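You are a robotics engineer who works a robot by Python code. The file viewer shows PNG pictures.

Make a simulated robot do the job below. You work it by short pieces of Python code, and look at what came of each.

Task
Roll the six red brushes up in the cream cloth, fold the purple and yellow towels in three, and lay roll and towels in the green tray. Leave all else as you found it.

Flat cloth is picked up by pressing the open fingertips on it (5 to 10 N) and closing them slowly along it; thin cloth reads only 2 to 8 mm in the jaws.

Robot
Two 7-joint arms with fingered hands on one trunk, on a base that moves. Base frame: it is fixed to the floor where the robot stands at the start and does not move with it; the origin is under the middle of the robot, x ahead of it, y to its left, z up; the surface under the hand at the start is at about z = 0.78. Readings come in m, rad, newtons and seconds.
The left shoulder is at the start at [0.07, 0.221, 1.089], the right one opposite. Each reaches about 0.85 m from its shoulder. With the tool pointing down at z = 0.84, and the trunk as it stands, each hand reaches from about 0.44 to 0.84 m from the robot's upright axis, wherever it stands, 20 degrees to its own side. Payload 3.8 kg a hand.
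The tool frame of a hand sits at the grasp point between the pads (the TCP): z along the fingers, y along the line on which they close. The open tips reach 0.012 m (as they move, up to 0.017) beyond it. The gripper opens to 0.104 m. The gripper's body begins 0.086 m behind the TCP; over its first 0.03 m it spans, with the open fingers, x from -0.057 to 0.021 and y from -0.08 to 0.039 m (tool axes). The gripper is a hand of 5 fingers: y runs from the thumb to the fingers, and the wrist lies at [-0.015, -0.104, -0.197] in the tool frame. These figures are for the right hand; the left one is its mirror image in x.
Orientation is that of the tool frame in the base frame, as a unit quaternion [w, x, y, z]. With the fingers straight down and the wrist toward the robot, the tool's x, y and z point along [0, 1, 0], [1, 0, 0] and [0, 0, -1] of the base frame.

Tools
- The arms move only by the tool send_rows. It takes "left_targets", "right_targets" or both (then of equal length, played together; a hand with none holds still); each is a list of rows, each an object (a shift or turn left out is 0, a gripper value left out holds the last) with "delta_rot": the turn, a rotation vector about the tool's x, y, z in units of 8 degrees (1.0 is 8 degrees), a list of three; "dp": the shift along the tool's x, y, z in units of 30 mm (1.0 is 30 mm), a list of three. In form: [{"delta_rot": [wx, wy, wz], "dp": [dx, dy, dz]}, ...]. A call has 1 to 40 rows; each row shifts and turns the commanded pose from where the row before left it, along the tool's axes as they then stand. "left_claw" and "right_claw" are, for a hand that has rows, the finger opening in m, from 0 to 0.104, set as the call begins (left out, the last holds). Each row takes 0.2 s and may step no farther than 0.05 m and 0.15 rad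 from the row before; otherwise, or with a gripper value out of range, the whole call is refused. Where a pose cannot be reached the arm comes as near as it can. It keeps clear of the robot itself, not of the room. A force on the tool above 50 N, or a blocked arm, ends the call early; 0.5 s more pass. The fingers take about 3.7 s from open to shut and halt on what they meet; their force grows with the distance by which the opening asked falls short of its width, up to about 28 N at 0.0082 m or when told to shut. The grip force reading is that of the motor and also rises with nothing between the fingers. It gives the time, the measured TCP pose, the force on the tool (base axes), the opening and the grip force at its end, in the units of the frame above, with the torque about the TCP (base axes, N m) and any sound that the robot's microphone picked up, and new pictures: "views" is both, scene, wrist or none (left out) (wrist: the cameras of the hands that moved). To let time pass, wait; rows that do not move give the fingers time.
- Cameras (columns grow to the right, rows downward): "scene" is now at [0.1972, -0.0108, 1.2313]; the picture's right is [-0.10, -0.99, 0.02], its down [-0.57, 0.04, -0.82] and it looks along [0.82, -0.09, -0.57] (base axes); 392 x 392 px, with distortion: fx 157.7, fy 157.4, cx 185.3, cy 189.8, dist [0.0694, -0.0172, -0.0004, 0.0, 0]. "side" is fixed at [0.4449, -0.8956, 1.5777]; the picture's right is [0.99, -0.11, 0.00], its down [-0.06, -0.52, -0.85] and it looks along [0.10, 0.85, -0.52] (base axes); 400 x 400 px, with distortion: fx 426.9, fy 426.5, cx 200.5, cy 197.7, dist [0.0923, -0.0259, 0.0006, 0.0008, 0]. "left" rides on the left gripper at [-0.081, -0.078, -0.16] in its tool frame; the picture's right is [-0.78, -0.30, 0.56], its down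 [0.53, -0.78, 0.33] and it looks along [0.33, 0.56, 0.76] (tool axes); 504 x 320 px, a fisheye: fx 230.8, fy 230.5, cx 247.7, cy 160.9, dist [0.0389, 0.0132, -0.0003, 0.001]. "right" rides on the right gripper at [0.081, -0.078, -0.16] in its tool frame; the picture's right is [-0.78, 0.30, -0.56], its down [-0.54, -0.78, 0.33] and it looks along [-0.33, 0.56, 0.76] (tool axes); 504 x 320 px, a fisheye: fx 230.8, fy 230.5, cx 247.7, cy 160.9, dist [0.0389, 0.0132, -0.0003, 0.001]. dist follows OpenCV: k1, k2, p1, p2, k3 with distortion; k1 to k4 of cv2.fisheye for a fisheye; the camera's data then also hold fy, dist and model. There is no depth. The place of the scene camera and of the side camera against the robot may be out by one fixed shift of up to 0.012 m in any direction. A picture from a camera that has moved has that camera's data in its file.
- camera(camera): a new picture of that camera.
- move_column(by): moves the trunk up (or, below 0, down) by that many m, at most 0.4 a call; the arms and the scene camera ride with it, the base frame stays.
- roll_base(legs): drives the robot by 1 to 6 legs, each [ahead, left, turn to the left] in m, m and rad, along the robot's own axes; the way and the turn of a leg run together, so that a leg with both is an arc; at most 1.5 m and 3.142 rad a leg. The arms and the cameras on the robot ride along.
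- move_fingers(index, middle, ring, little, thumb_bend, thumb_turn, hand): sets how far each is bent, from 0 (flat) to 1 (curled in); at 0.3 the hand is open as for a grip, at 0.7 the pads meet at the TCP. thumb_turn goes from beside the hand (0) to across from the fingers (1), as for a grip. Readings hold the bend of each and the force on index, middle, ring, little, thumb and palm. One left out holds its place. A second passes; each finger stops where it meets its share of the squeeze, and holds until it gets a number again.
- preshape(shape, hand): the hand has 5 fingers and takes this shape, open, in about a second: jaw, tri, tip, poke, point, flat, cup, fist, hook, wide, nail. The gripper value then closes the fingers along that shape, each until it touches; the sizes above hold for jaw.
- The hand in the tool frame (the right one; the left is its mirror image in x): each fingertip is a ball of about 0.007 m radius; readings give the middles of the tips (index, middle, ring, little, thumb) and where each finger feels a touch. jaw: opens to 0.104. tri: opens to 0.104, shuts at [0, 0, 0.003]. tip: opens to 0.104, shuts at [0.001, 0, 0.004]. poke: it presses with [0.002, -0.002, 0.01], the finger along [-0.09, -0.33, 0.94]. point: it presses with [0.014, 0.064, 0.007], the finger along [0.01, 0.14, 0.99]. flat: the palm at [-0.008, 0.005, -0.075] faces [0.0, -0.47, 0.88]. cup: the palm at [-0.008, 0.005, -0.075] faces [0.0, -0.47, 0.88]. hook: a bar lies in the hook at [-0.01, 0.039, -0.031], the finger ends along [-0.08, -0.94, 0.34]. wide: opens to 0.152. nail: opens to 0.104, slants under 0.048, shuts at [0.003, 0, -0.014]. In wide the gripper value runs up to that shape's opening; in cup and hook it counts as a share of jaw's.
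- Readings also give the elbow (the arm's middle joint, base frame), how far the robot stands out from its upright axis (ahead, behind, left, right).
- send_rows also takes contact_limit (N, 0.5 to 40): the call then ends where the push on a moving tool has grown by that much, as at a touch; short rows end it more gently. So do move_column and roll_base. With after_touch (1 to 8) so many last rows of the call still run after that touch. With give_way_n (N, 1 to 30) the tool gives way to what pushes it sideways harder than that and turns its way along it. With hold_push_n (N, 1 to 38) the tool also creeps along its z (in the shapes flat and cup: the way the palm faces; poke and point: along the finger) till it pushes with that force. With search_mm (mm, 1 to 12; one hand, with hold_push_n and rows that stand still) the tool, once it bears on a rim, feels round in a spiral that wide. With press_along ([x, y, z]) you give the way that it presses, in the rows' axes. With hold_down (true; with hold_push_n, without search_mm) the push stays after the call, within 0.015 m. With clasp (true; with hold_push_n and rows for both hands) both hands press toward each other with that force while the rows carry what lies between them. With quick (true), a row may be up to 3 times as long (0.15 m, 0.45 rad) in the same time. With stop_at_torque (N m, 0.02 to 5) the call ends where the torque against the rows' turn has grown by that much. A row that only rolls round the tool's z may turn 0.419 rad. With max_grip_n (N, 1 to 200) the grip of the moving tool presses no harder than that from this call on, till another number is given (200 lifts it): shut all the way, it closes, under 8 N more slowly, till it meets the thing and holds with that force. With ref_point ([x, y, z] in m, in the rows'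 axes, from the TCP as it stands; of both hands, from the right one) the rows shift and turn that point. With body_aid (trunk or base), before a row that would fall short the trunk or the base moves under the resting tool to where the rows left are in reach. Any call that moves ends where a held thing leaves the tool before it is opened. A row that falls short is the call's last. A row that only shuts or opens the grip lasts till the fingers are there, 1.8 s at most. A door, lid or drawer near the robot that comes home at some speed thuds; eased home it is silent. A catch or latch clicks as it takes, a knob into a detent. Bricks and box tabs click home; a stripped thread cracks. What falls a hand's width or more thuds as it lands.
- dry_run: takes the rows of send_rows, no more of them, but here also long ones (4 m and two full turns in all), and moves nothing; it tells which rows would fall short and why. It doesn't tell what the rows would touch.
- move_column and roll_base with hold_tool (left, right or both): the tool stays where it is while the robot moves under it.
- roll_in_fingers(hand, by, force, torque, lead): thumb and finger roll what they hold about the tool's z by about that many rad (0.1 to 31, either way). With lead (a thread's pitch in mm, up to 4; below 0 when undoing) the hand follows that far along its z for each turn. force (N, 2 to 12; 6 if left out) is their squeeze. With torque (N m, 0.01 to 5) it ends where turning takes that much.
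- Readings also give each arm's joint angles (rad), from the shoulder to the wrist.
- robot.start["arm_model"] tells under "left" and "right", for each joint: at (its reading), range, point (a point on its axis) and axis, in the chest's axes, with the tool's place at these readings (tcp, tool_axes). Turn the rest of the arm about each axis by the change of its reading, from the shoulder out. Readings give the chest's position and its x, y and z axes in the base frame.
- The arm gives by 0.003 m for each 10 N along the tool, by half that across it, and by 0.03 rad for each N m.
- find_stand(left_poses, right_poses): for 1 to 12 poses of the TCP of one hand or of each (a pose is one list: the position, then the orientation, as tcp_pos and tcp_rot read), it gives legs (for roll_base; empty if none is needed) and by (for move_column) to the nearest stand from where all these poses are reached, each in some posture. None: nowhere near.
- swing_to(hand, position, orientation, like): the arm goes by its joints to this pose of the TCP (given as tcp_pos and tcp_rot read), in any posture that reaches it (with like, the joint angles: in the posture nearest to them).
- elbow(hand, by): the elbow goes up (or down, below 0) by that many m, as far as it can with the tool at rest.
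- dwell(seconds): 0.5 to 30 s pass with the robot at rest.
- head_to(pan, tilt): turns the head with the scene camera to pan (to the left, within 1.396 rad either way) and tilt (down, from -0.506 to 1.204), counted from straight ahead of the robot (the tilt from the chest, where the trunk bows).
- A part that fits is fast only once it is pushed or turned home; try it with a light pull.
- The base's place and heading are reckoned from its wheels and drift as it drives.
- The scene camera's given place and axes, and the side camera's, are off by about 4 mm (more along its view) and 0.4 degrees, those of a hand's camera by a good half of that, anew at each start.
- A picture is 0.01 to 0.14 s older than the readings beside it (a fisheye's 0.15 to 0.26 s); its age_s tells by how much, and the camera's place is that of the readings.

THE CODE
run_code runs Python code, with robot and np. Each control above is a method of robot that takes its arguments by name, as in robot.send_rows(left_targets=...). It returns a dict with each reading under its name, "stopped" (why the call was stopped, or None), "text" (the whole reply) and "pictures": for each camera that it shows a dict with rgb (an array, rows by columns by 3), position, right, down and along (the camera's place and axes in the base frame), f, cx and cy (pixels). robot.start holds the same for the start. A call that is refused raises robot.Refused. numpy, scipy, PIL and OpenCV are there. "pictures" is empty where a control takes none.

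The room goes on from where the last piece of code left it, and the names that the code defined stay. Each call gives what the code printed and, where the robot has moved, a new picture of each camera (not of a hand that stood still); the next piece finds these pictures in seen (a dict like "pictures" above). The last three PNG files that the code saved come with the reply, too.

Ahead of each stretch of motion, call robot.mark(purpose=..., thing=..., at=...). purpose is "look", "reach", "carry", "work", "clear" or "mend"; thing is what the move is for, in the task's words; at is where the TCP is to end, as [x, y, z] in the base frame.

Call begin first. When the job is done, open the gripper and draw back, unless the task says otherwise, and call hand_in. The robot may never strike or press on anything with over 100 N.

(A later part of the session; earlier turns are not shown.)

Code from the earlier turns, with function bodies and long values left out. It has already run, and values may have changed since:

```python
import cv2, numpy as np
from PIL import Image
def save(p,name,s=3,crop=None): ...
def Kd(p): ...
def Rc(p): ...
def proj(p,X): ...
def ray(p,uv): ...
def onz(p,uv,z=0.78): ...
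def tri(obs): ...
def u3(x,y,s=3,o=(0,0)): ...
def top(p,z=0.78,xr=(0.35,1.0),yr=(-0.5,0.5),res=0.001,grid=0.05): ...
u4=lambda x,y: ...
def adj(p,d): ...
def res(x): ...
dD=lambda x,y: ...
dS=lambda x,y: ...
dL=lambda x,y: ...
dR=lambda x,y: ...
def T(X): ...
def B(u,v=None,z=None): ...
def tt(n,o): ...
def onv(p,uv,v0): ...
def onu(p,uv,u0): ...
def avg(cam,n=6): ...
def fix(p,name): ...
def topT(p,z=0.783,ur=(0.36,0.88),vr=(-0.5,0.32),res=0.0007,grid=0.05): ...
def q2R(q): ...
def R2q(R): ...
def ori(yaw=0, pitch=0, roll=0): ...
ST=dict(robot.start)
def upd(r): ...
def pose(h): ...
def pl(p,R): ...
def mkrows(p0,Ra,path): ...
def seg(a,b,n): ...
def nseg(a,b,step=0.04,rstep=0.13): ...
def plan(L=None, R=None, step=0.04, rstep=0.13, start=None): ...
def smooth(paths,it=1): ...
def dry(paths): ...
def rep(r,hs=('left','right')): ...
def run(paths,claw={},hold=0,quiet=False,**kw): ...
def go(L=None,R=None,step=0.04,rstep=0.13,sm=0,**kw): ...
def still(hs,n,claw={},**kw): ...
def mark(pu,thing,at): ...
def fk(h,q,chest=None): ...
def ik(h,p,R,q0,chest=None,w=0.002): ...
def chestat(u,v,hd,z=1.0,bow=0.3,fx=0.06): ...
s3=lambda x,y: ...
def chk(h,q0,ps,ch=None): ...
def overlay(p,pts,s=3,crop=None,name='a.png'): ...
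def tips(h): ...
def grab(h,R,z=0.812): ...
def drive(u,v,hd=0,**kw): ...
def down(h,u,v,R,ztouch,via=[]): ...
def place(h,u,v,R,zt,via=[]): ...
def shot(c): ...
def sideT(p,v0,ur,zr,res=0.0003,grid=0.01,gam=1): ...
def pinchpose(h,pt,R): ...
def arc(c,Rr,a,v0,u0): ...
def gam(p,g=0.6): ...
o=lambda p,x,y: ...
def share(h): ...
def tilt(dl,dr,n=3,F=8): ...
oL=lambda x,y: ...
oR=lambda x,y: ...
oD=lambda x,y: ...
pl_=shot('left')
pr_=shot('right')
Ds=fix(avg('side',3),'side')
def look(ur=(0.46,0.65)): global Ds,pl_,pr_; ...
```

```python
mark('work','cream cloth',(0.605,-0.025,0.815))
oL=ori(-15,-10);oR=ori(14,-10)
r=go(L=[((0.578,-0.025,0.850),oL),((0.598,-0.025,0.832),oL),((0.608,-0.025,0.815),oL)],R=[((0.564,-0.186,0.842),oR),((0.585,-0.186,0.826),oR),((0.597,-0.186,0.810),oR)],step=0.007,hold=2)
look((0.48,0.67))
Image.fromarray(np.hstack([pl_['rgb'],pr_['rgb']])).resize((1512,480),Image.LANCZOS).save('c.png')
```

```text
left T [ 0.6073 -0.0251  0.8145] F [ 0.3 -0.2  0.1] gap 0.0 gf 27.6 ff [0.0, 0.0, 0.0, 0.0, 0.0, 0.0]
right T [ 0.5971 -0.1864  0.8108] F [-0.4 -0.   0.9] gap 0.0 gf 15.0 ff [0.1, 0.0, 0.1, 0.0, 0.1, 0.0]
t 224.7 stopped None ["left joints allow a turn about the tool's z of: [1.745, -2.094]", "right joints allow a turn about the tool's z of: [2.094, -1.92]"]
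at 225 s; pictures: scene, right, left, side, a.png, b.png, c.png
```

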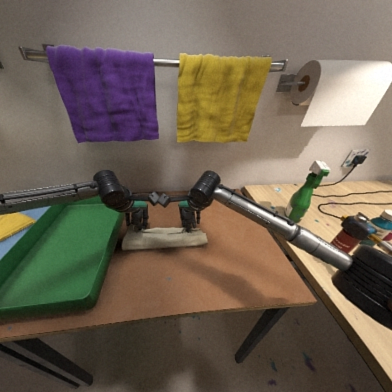

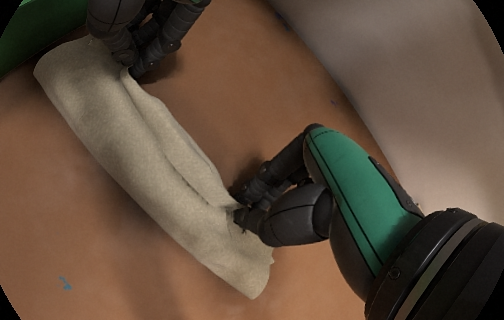

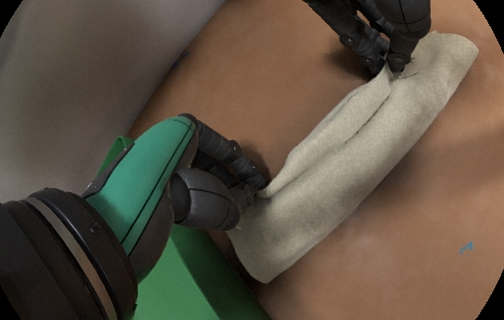

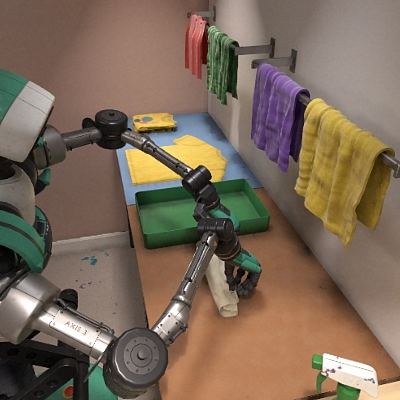

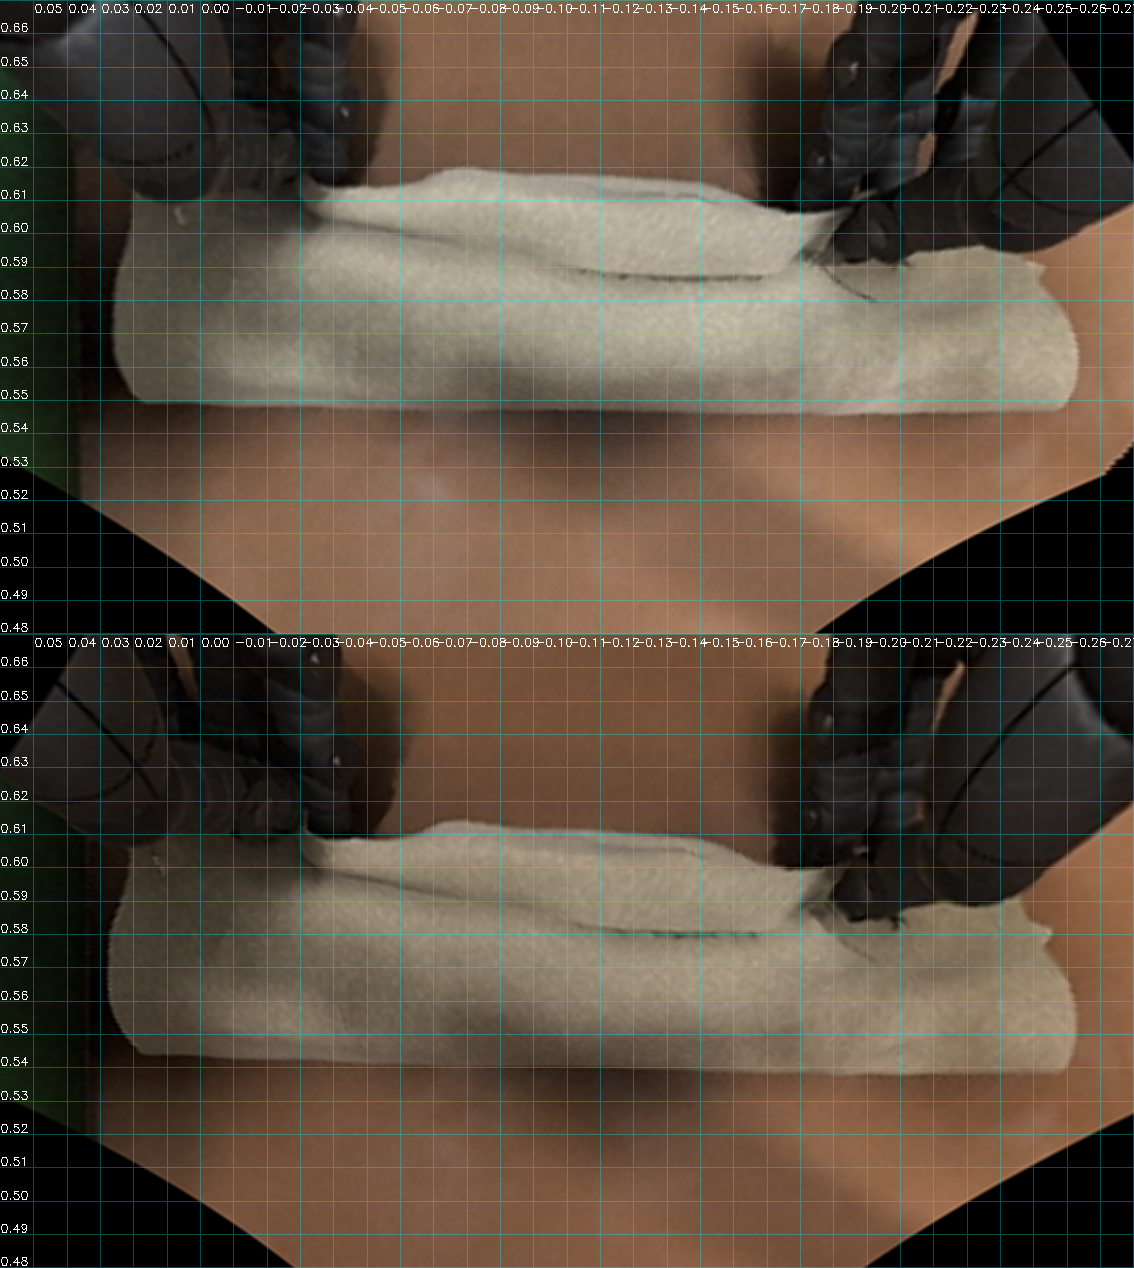

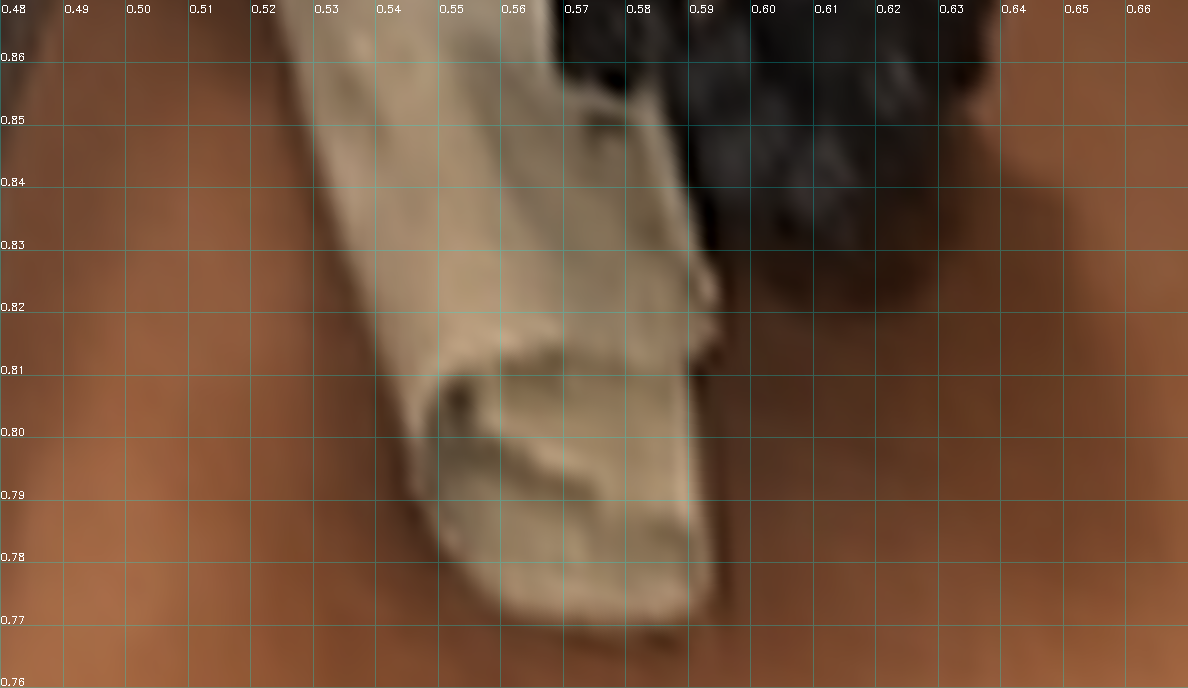

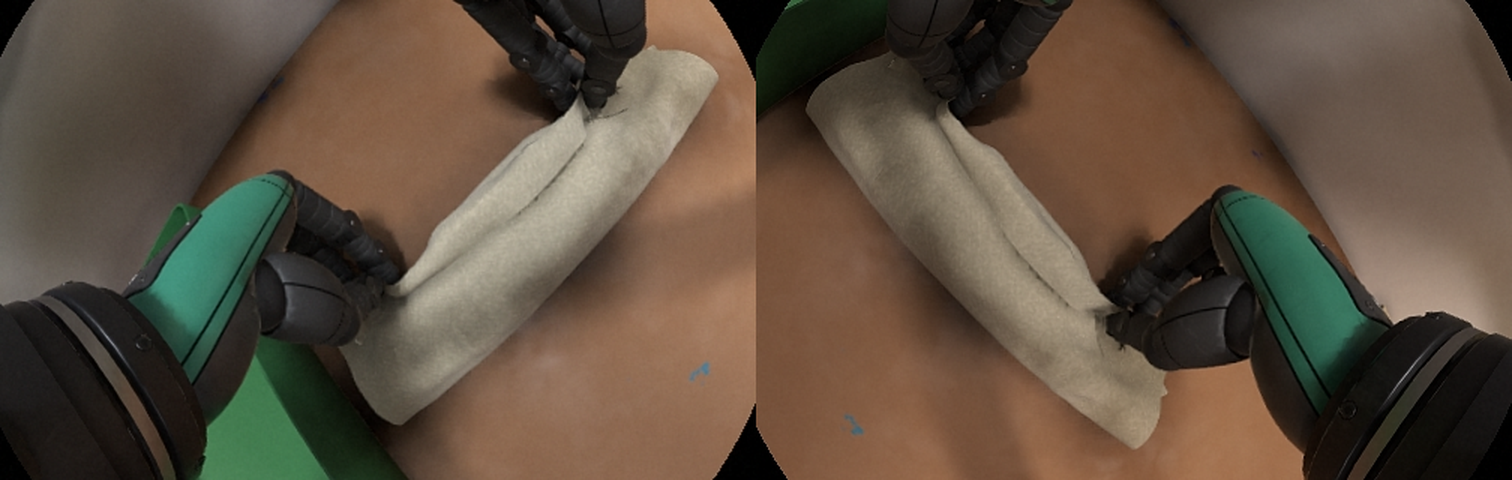

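```python
mark('work','cream cloth',(0.625,-0.025,0.802))
r=go(L=[((0.624,-0.025,0.803),oL)],R=[((0.614,-0.186,0.799),oR)],step=0.005,hold=1)
# open with thumbs staying in place
r=go(L=[((0.634,-0.027,0.803),oL)],R=[((0.624,-0.184,0.799),oR)],step=0.002,claw={'left':0.024,'right':0.024},hold=1)
look((0.50,0.69))
Image.fromarray(np.hstack([pl_['rgb'],pr_['rgb']])).resize((1512,480),Image.LANCZOS).save('c.png')
print(tips('left'),tips('right'))
```

```text
left T [ 0.6247 -0.025   0.8039] F [-0.6 -0.1  0.2] gap 0.0 gf 27.8 ff [0.0, 0.1, 0.1, 0.0, 0.0, 0.0]
right T [ 0.6139 -0.1861  0.7978] F [-0.2  0.2  0.2] gap 0.0 gf 15.2 ff [0.0, 0.0, 0.0, 0.0, 0.0, 0.0]
t 226.8 stopped None ["left joints allow a turn about the tool's z of: [1.571, -1.92]", "right joints allow a turn about the tool's z of: [1.92, -1.745]"]
left T [ 0.6344 -0.0273  0.8018] F [-0.  -0.2  0.1] gap 0.0251 gf 0.2 ff [0.0, 0.0, 0.0, 0.1, 0.1, 0.0]
right T [ 0.624  -0.1846  0.7995] F [-0.3  0.1 -0.2] gap 0.0242 gf 0.1 ff [0.0, 0.1, 0.0, 0.0, 0.0, 0.1]
t 228.4 stopped None ["left joints allow a turn about the tool's z of: [1.571, -1.745]", "right joints allow a turn about the tool's z of: [1.92, -1.571]"]
[[0.6493367  0.04526311 0.79421159]
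 [0.65176103 0.06128365 0.79487094]
 [0.65416795 0.07871803 0.797899  ]
 [0.66181427 0.09213341 0.8099883 ]
 [0.61222337 0.05588894 0.80230065]] [[ 0.65667208 -0.09052224  0.79182023]
 [ 0.66286814 -0.10721423  0.79261173]
 [ 0.67033907 -0.12138567  0.79597259]
 [ 0.67969728 -0.13443197  0.80778225]
 [ 0.62326047 -0.1105699   0.80029169]]
at 228 s; pictures: scene, right, left, side, a.png, b.png, c.png
```

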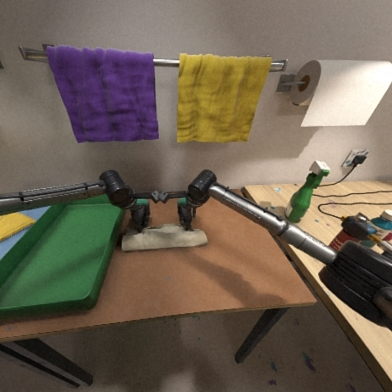

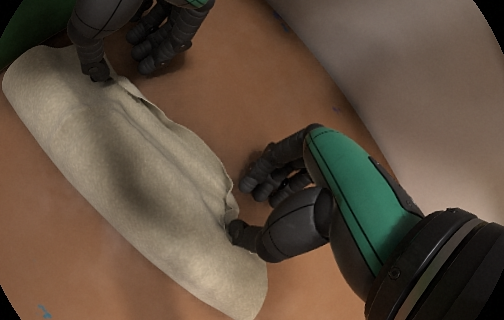

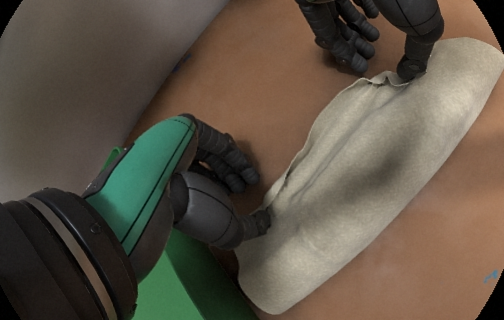

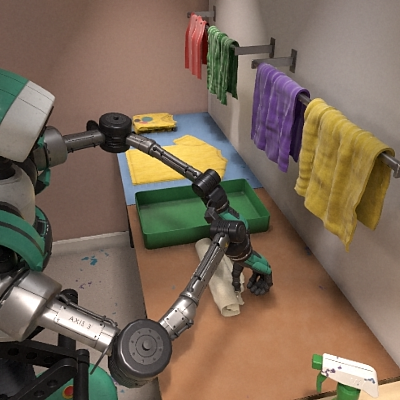

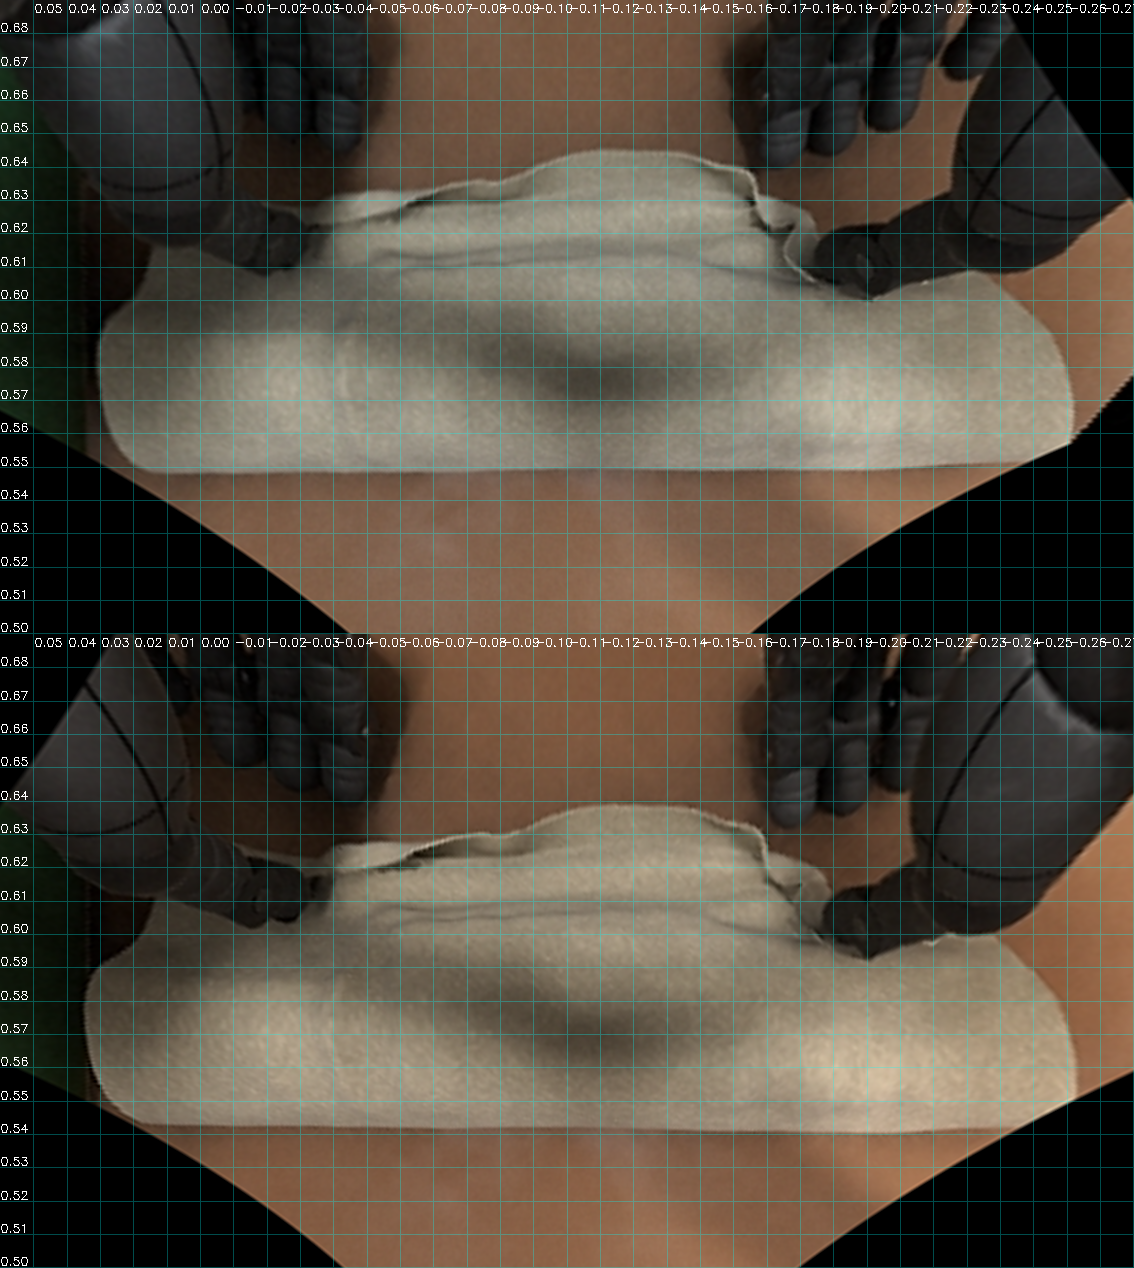

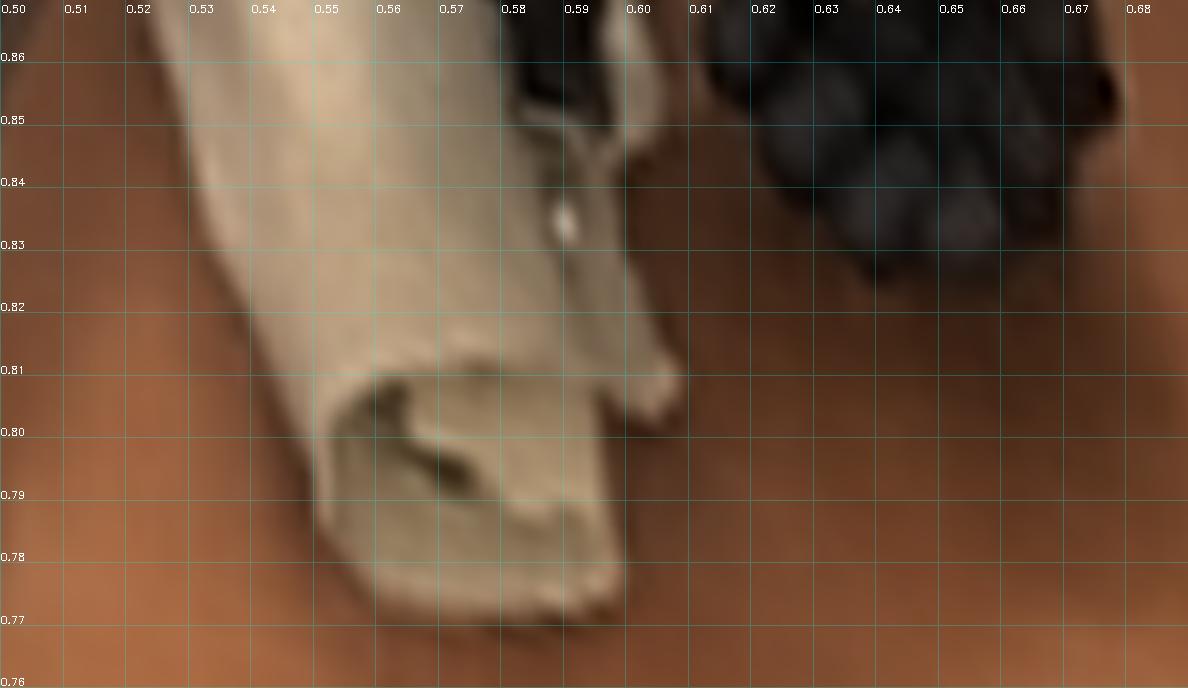

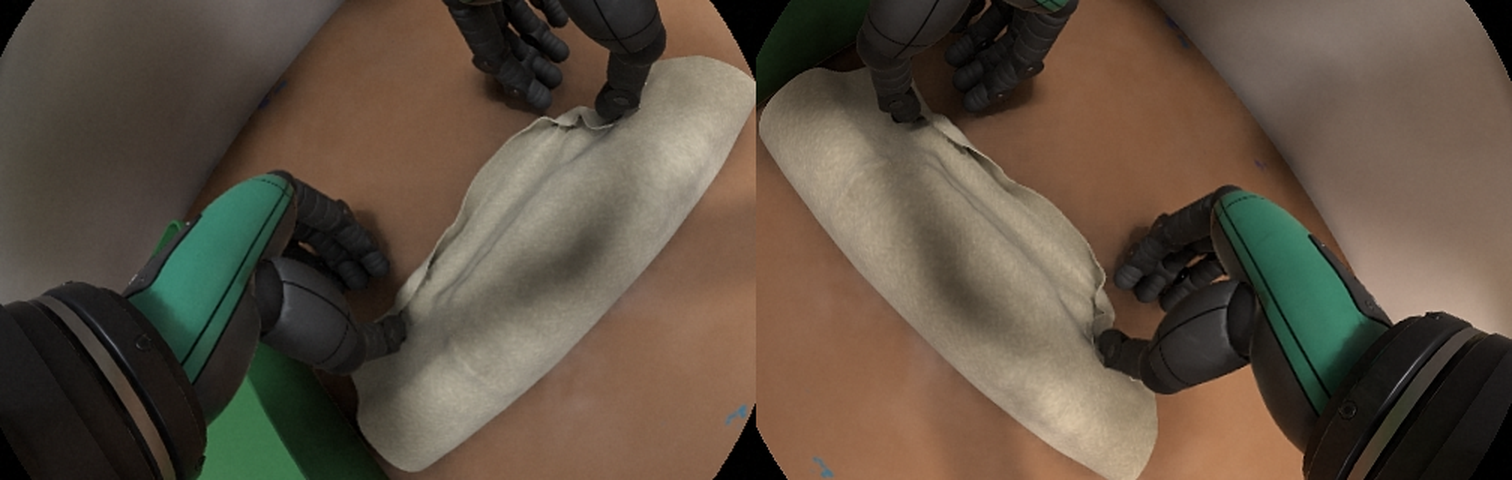

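```python
mark('work','cream cloth',(0.67,-0.027,0.80))
oL2=ori(-15,0);oR2=ori(14,0)
r=go(L=[((0.646,-0.027,0.8015),oL2),((0.672,-0.027,0.8005),oL2),((0.678,-0.027,0.815),oL2),((0.665,-0.027,0.845),oL2,0.015)],R=[((0.636,-0.184,0.798),oR2),((0.667,-0.184,0.7965),oR2),((0.673,-0.184,0.811),oR2),((0.660,-0.184,0.842),oR2,0.015)],step=0.006,hold=1)
look((0.50,0.69))
Image.fromarray(np.hstack([pl_['rgb'],pr_['rgb']])).resize((1512,480),Image.LANCZOS).save('c.png')
```

```text
left T [ 0.6641 -0.0264  0.8447] F [ 0.5 -0.2 -0.2] gap 0.0251 gf 0.1 ff [0.0, 0.0, 0.0, 0.0, 0.1, 0.1]
right T [ 0.6607 -0.1841  0.8415] F [ 0.   0.1 -0.3] gap 0.0242 gf 0.0 ff [0.0, 0.0, 0.0, 0.0, 0.0, 0.0]
t 231.9 stopped None ["left joints allow a turn about the tool's z of: [1.571, -1.92]", "right joints allow a turn about the tool's z of: [1.92, -1.745]"]
at 232 s; pictures: scene, right, left, side, a.png, b.png, c.png
```

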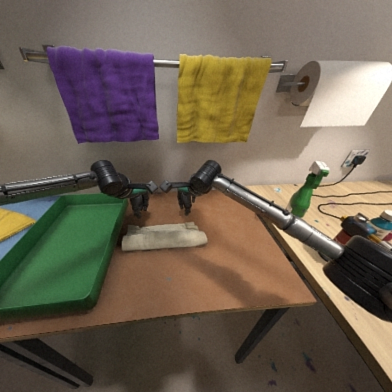

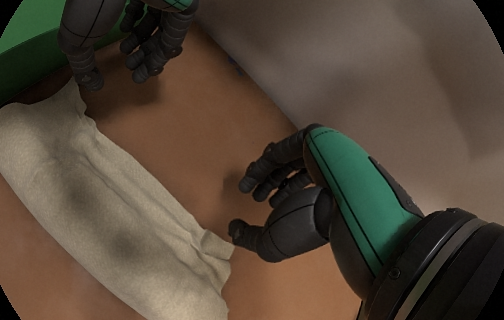

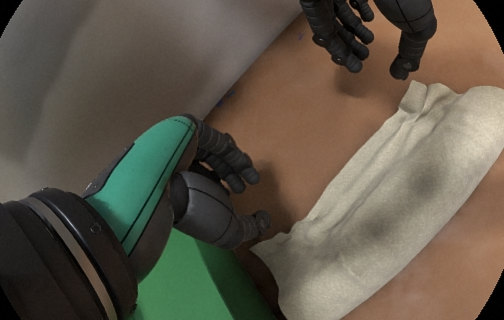

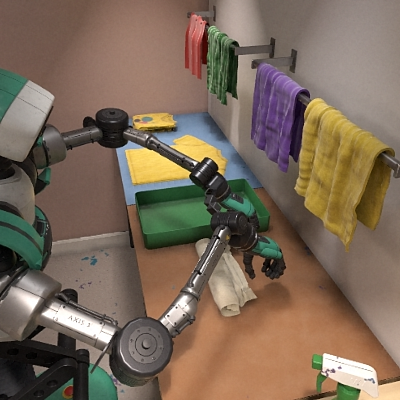

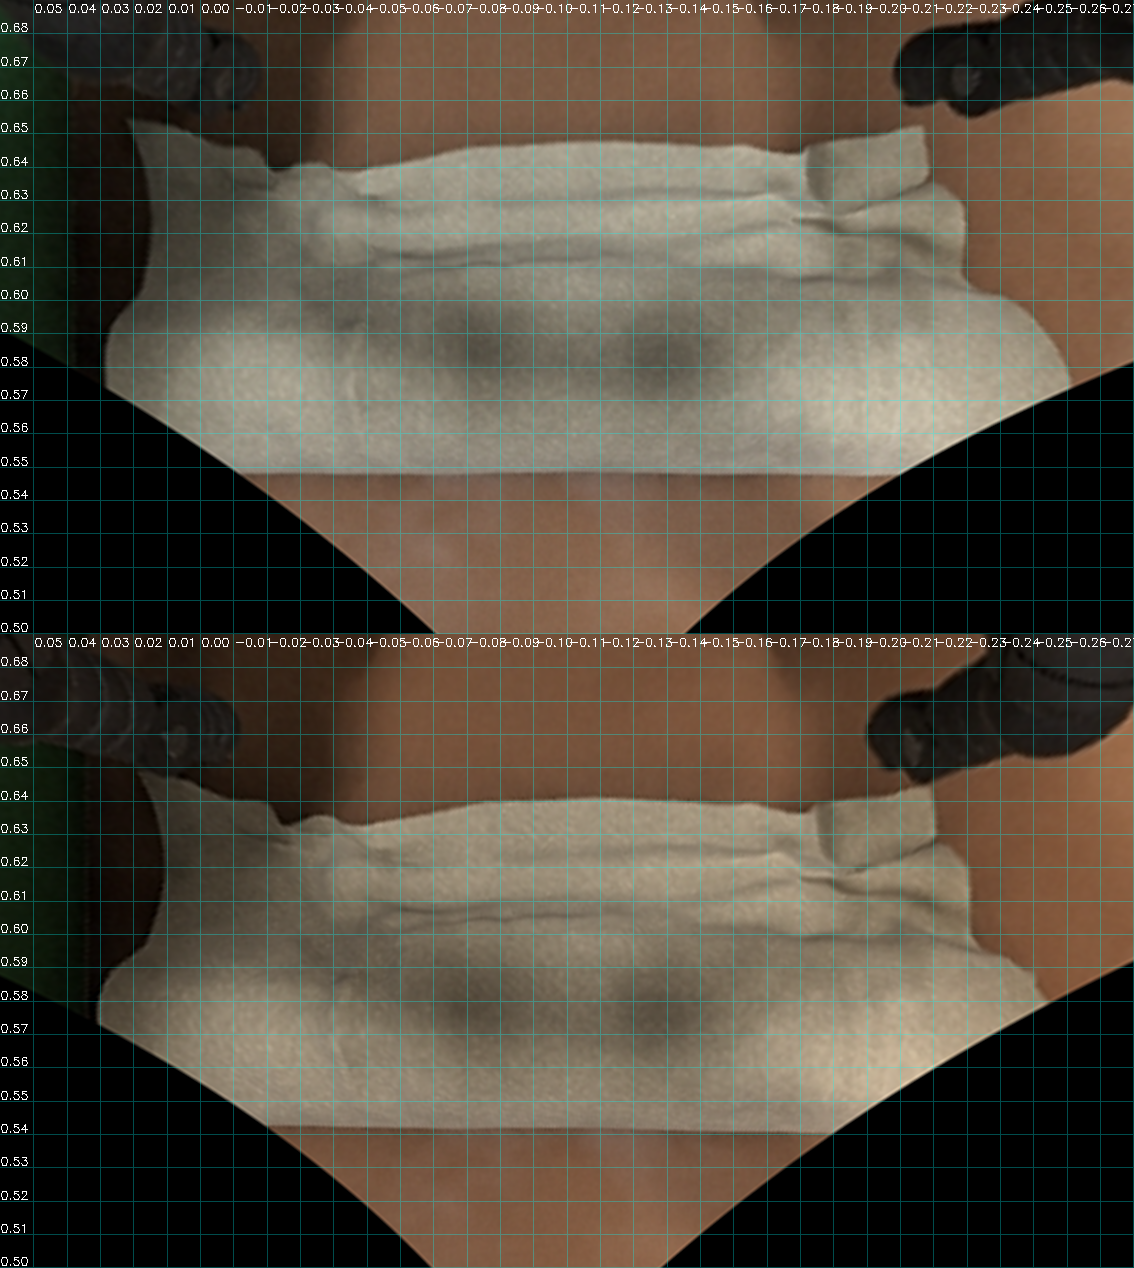

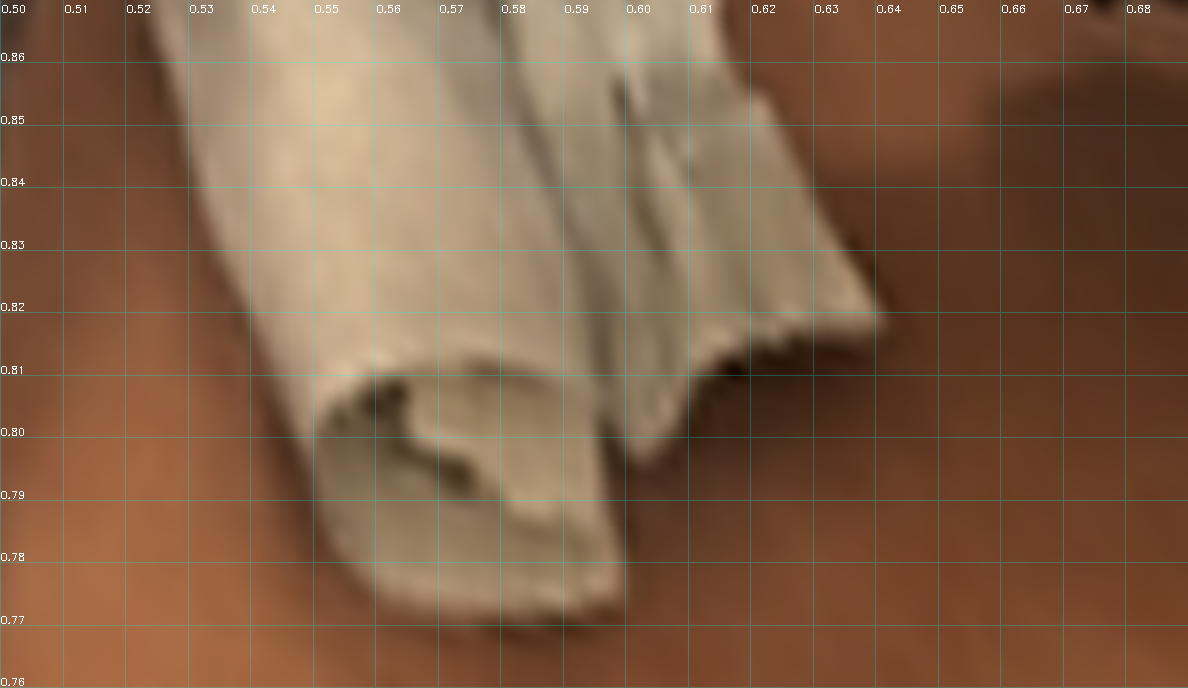

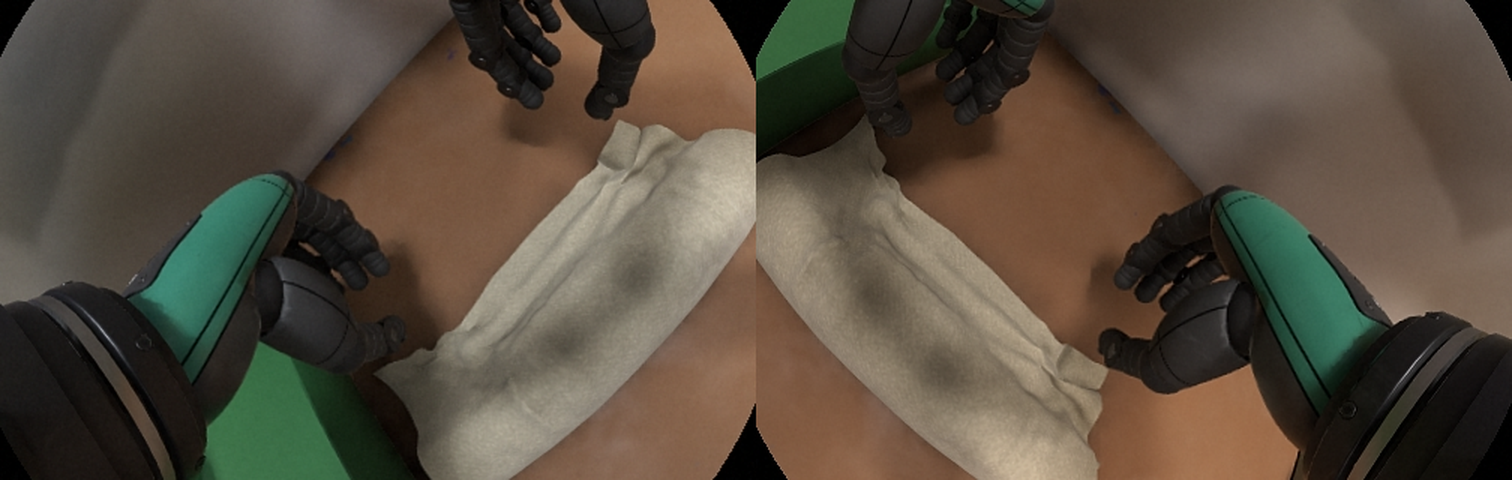

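```python
np.set_printoptions(precision=3,suppress=True,linewidth=200)
def chain(h,q0,ps,ch,n=6,pr=True):
    q=np.array(q0,float);P,R,_=fk(h,q,ch);cur=(P,R);out=[]
    for p,Rt in ps:
        em=0
        for pp,rr in seg(cur,(B(p),Rt),n):
            q,e=ik(h,pp,rr,q,ch);em=max(em,e)
        cur=(B(p),Rt);pts=fk(h,q,ch)[2]
        if pr: print(h[0],np.array(p),q.round(2),round(e,3),round(em,3),'elb',T(pts[3]).round(2),'wr',T(pts[5]).round(2))
    return q
qL=np.array(ST['left_joint angles']);qR=np.array(ST['right_joint angles'])
for bu in (0.03,0.10):
    ch=chestat(bu,0.0125,0,1.0997,0.207,0.03)
    print('base',bu)
    chain('left',qL,[((0.6,0.11,0.98),ori(0,45)),((0.70,0.11,1.02),ori(0,90)),((0.745,0.11,1.09),ori(0,110)),((0.745,0.11,1.09),ori(0,125)),((0.745,0.11,1.09),ori(0,140)),((0.62,0.11,1.23),ori(0,80)),((0.68,0.11,1.19),ori(0,60)),((0.41,0.11,0.92),ori(0,20)),((0.53,0.11,0.80),ori(0,-10))],ch)
print(T(ST['chest position']))
```

```text
base 0.03
l [0.6  0.11 0.98] [ 1.72  0.89 -1.67  2.29  0.   -1.4   1.63] 0.0 0.0 elb [0.3  0.44 1.08] wr [0.39 0.12 1.05]
l [0.7  0.11 1.02] [ 1.59  0.64 -1.85  1.7  -0.98 -1.46  2.13] 0.0 0.0 elb [0.34 0.39 1.04] wr [0.5  0.12 0.92]
l [0.745 0.11  1.09 ] [ 1.62  0.45 -1.84  1.27 -1.19 -1.53  2.37] 0.0 0.0 elb [0.37 0.33 1.04] wr [0.6  0.12 0.92]
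l [0.745 0.11  1.09 ] [ 1.55  0.24 -1.86  0.84 -1.33 -1.71  2.57] 0.0 0.0 elb [0.38 0.28 1.02] wr [0.64 0.12 0.89]
l [0.745 0.11  1.09 ] [ 1.45 -0.07 -1.84  0.19 -1.37 -1.82  2.87] 0.017 0.017 elb [0.37 0.18 0.99] wr [0.67 0.13 0.88]
l [0.62 0.11 1.23] [ 2.05  0.87 -1.63  2.2  -0.24 -1.35  1.66] 0.0 0.0 elb [0.3  0.44 1.15] wr [0.41 0.12 1.16]
l [0.68 0.11 1.19] [ 2.08  0.79 -1.59  1.99  0.18 -1.2   1.52] 0.0 0.0 elb [0.32 0.42 1.16] wr [0.46 0.12 1.2 ]
l [0.41 0.11 0.92] [ 1.84  0.67 -1.64  2.49  0.76 -1.87  1.76] 0.054 0.054 elb [0.35 0.39 1.11] wr [0.29 0.07 1.09]
l [0.53 0.11 0.8 ] [ 1.67  0.79 -1.69  2.    0.96 -1.29  1.33] 0.0 0.034 elb [0.32 0.42 1.06] wr [0.46 0.12 1.01]
base 0.1
l [0.6  0.11 0.98] [ 1.72  0.91 -1.7   2.49 -0.02 -1.6   1.65] 0.007 0.007 elb [0.37 0.45 1.08] wr [0.39 0.12 1.05]
l [0.7  0.11 1.02] [ 1.62  0.74 -1.93  1.97 -1.   -1.6   2.02] 0.0 0.0 elb [0.4  0.41 1.04] wr [0.5  0.12 0.92]
l [0.745 0.11  1.09 ] [ 1.67  0.6  -1.91  1.62 -1.19 -1.65  2.2 ] 0.0 0.0 elb [0.42 0.37 1.05] wr [0.6  0.12 0.92]
l [0.745 0.11  1.09 ] [ 1.61  0.46 -1.93  1.32 -1.37 -1.82  2.33] 0.0 0.0 elb [0.44 0.34 1.04] wr [0.64 0.12 0.89]
l [0.745 0.11  1.09 ] [ 1.54  0.27 -1.91  0.91 -1.47 -1.99  2.49] 0.0 0.0 elb [0.45 0.28 1.01] wr [0.7  0.12 0.87]
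l [0.62 0.11 1.23] [ 2.09  0.93 -1.59  2.44 -0.18 -1.51  1.6 ] 0.0 0.0 elb [0.36 0.45 1.15] wr [0.41 0.12 1.16]
l [0.68 0.11 1.19] [ 2.1   0.88 -1.54  2.24  0.23 -1.37  1.5 ] 0.0 0.0 elb [0.37 0.44 1.16] wr [0.46 0.12 1.2 ]
l [0.41 0.11 0.92] [ 2.16  0.25 -1.8   2.49  1.18 -1.99  2.26] 0.084 0.084 elb [0.44 0.28 1.19] wr [0.29 0.01 1.08]
l [0.53 0.11 0.8 ] [ 1.95  0.82 -2.01  2.25  0.97 -1.22  1.59] 0.0 0.071 elb [0.39 0.43 1.12] wr [0.46 0.12 1.01]
[ 0.06  -0.111  1.1  ]
at 232 s; pictures: none, as the robot has not moved
```

```python
mark('reach','roll of brushes',(0.574,-0.115,0.802))
r=go(L=[((0.63,-0.06,0.853),ori(-10,0)),((0.574,-0.115,0.845),ori(0,0))],R=[((0.64,-0.26,0.89),ori(10,20)),((0.61,-0.33,0.95),ori(5,45))],step=0.016,sm=1,claw={'left':0.072,'right':0.05},hold=1)
pl_=shot('left');pr_=shot('right');Ds=fix(avg('side',3),'side')
Image.fromarray(np.vstack([topT(pl_,0.800,(0.50,0.69),(-0.28,0.06),0.0003,0.01),topT(pr_,0.795,(0.50,0.69),(-0.28,0.06),0.0003,0.01)])).save('a.png')
print(T(tips('left')))
```

```text
left T [ 0.574 -0.115  0.846] F [ 0.4  0.  -0.2] gap 0.0718 gf 0.1 ff [0.0, 0.1, 0.0, 0.1, 0.0, 0.1]
right T [ 0.61  -0.329  0.95 ] F [ 0.5 -0.1  0.1] gap 0.0485 gf 0.1 ff [0.0, 0.1, 0.0, 0.0, 0.1, 0.0]
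t 235.2 stopped None ["left joints allow a turn about the tool's z of: [2.967, -2.269]", "right joints allow a turn about the tool's z of: [2.269, -0.524]"]
[[ 0.617 -0.121  0.842]
 [ 0.617 -0.104  0.841]
 [ 0.617 -0.087  0.846]
 [ 0.616 -0.073  0.857]
 [ 0.53  -0.115  0.843]]
at 235 s; pictures: scene, right, left, side, a.png
```

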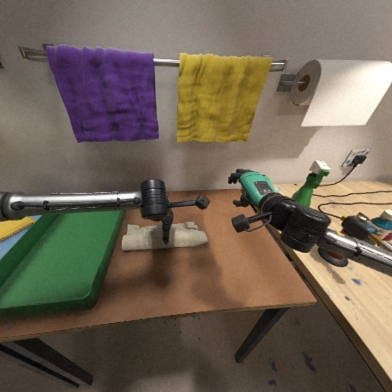

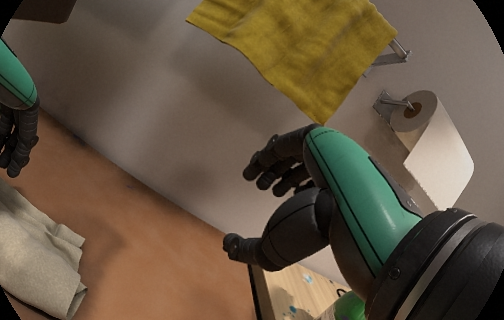

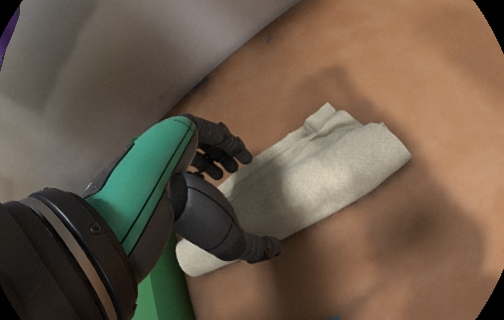

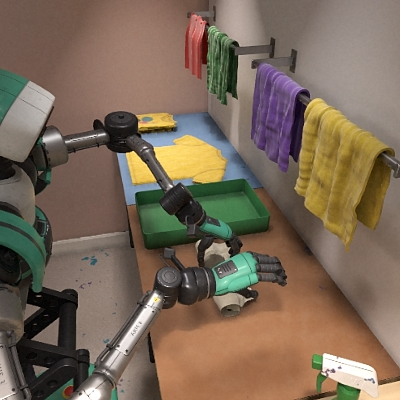

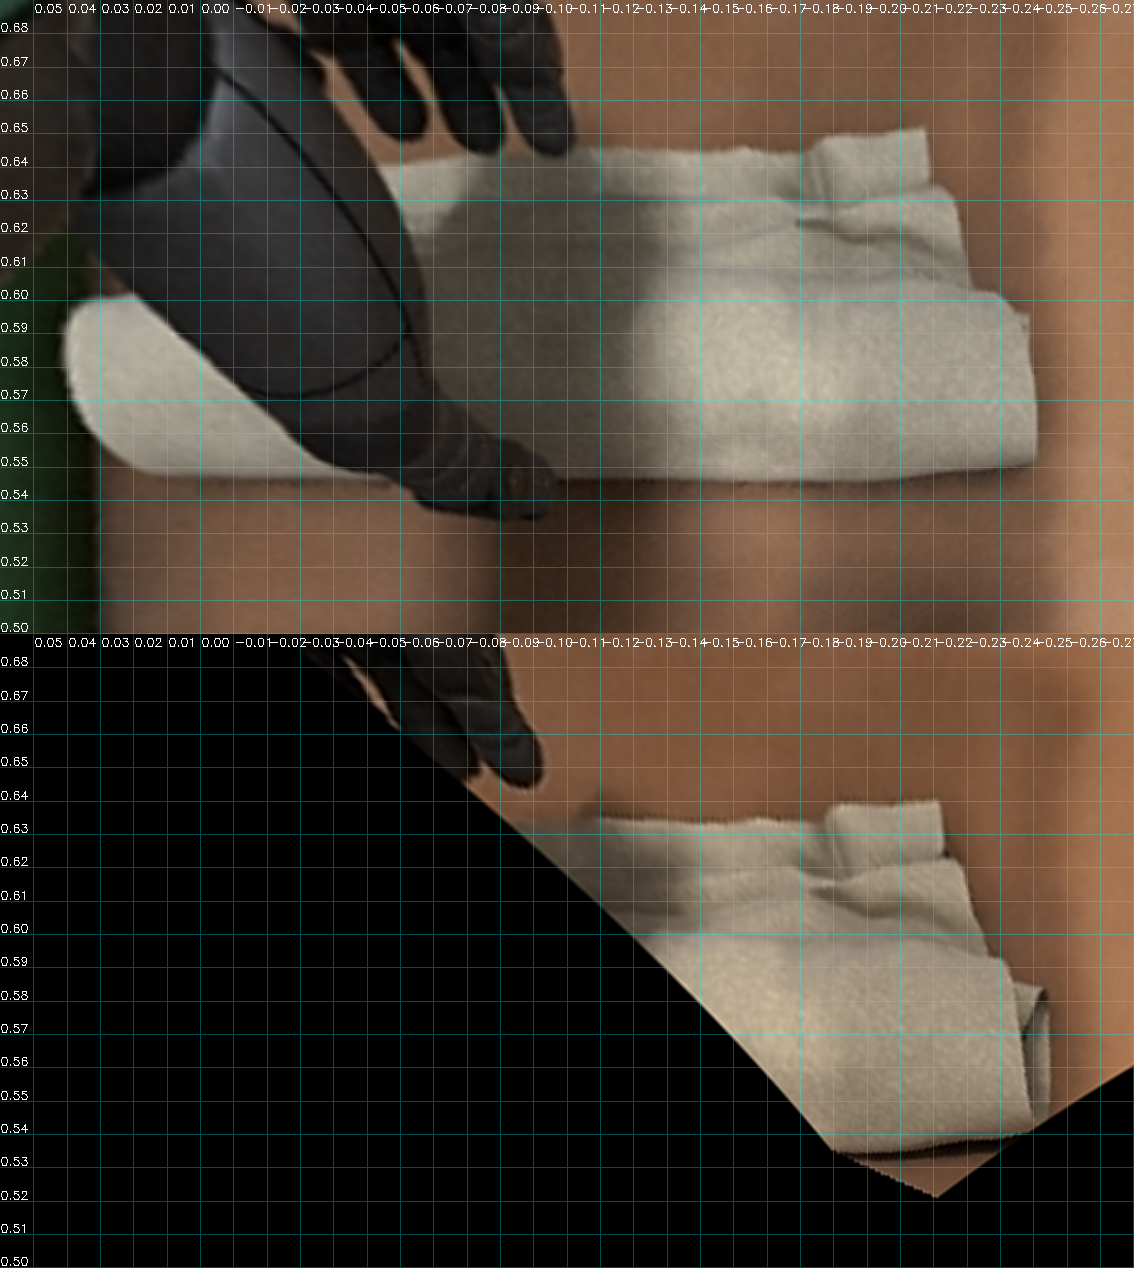

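```python
r=go(L=[((0.574,-0.115,0.803),ori(0,0))],step=0.008,contact_limit=4,hold=1)
r=still(['left'],10,claw={'left':0.0},max_grip_n=10)
pl_=shot('left');pr_=shot('right')
Image.fromarray(np.hstack([pl_['rgb'],pr_['rgb']])).resize((1512,480),Image.LANCZOS).save('c.png')
print(T(tips('left')))
```

```text
left T [ 0.574 -0.116  0.803] F [ 0.1 -0.3 -0.1] gap 0.0718 gf 0.1 ff [0.1, 0.0, 0.1, 0.1, 0.1, 0.1]
t 237.2 stopped None ["left joints allow a turn about the tool's z of: [2.793, -2.094]"]
left T [ 0.576 -0.116  0.812] F [ 4.4 -0.6 15.3] gap 0.0177 gf 5.3 ff [3.2, 12.0, 0.0, 0.0, 9.3, 0.1]
t 242.1 stopped None ["left joints allow a turn about the tool's z of: [2.793, -2.094]"]
[[ 0.578 -0.122  0.808]
 [ 0.581 -0.105  0.806]
 [ 0.58  -0.089  0.812]
 [ 0.619 -0.073  0.825]
 [ 0.537 -0.116  0.808]]
at 243 s; pictures: scene, left, side, c.png
```

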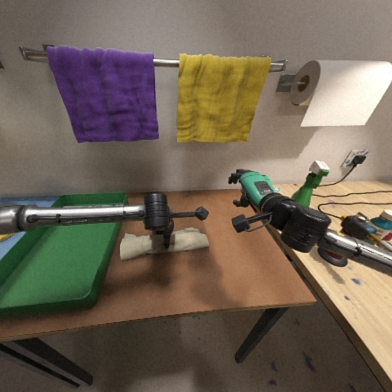

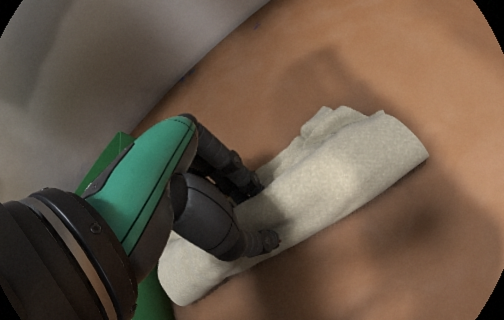

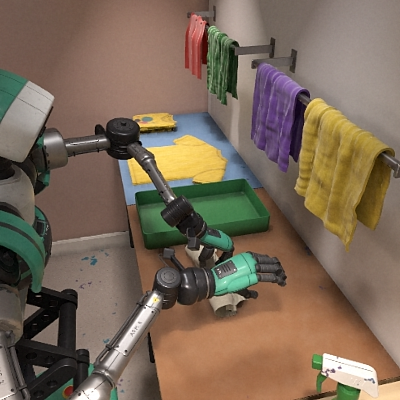

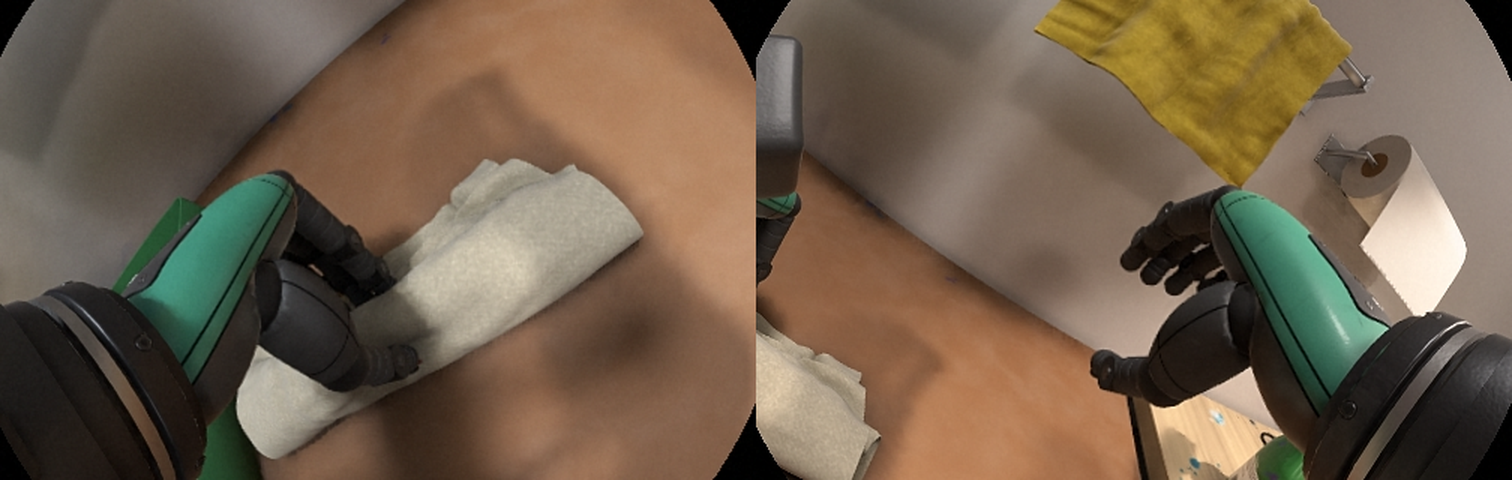

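```python
mark('work','roll of brushes',(0.60,-0.115,0.87))
r=go(L=[((0.576,-0.116,0.822),ori(0,0))],step=0.003,hold=2)
r=go(L=[((0.585,-0.116,0.85),ori(0,0))],step=0.006,hold=2)
pl_=shot('left');pr_=shot('right');Ds=fix(avg('side',3),'side');sc=shot('scene')
Image.fromarray(np.hstack([pl_['rgb'],pr_['rgb']])).resize((1512,480),Image.LANCZOS).save('c.png')
save(sc,'a.png',5,(100,180,240,280))
print(T(tips('left')))
```

```text
left T [ 0.574 -0.116  0.815] F [ 1.2 -0.1  3.1] gap 0.0117 gf 5.4 ff [0.2, 3.6, 0.0, 0.0, 4.6, 0.1]
t 244.5 stopped None ["left joints allow a turn about the tool's z of: [2.793, -2.269]"]
left T [ 0.586 -0.116  0.848] F [ 0.4 -0.1 -1.2] gap 0.0037 gf 10.2 ff [0.0, 0.0, 0.0, 0.1, 0.0, 0.0]
t 246.8 stopped None ["left joints allow a turn about the tool's z of: [2.618, -2.094]"]
[[ 0.58  -0.121  0.847]
 [ 0.582 -0.105  0.846]
 [ 0.586 -0.088  0.848]
 [ 0.628 -0.072  0.86 ]
 [ 0.564 -0.116  0.846]]
at 247 s; pictures: scene, left, side, c.png, a.png
```

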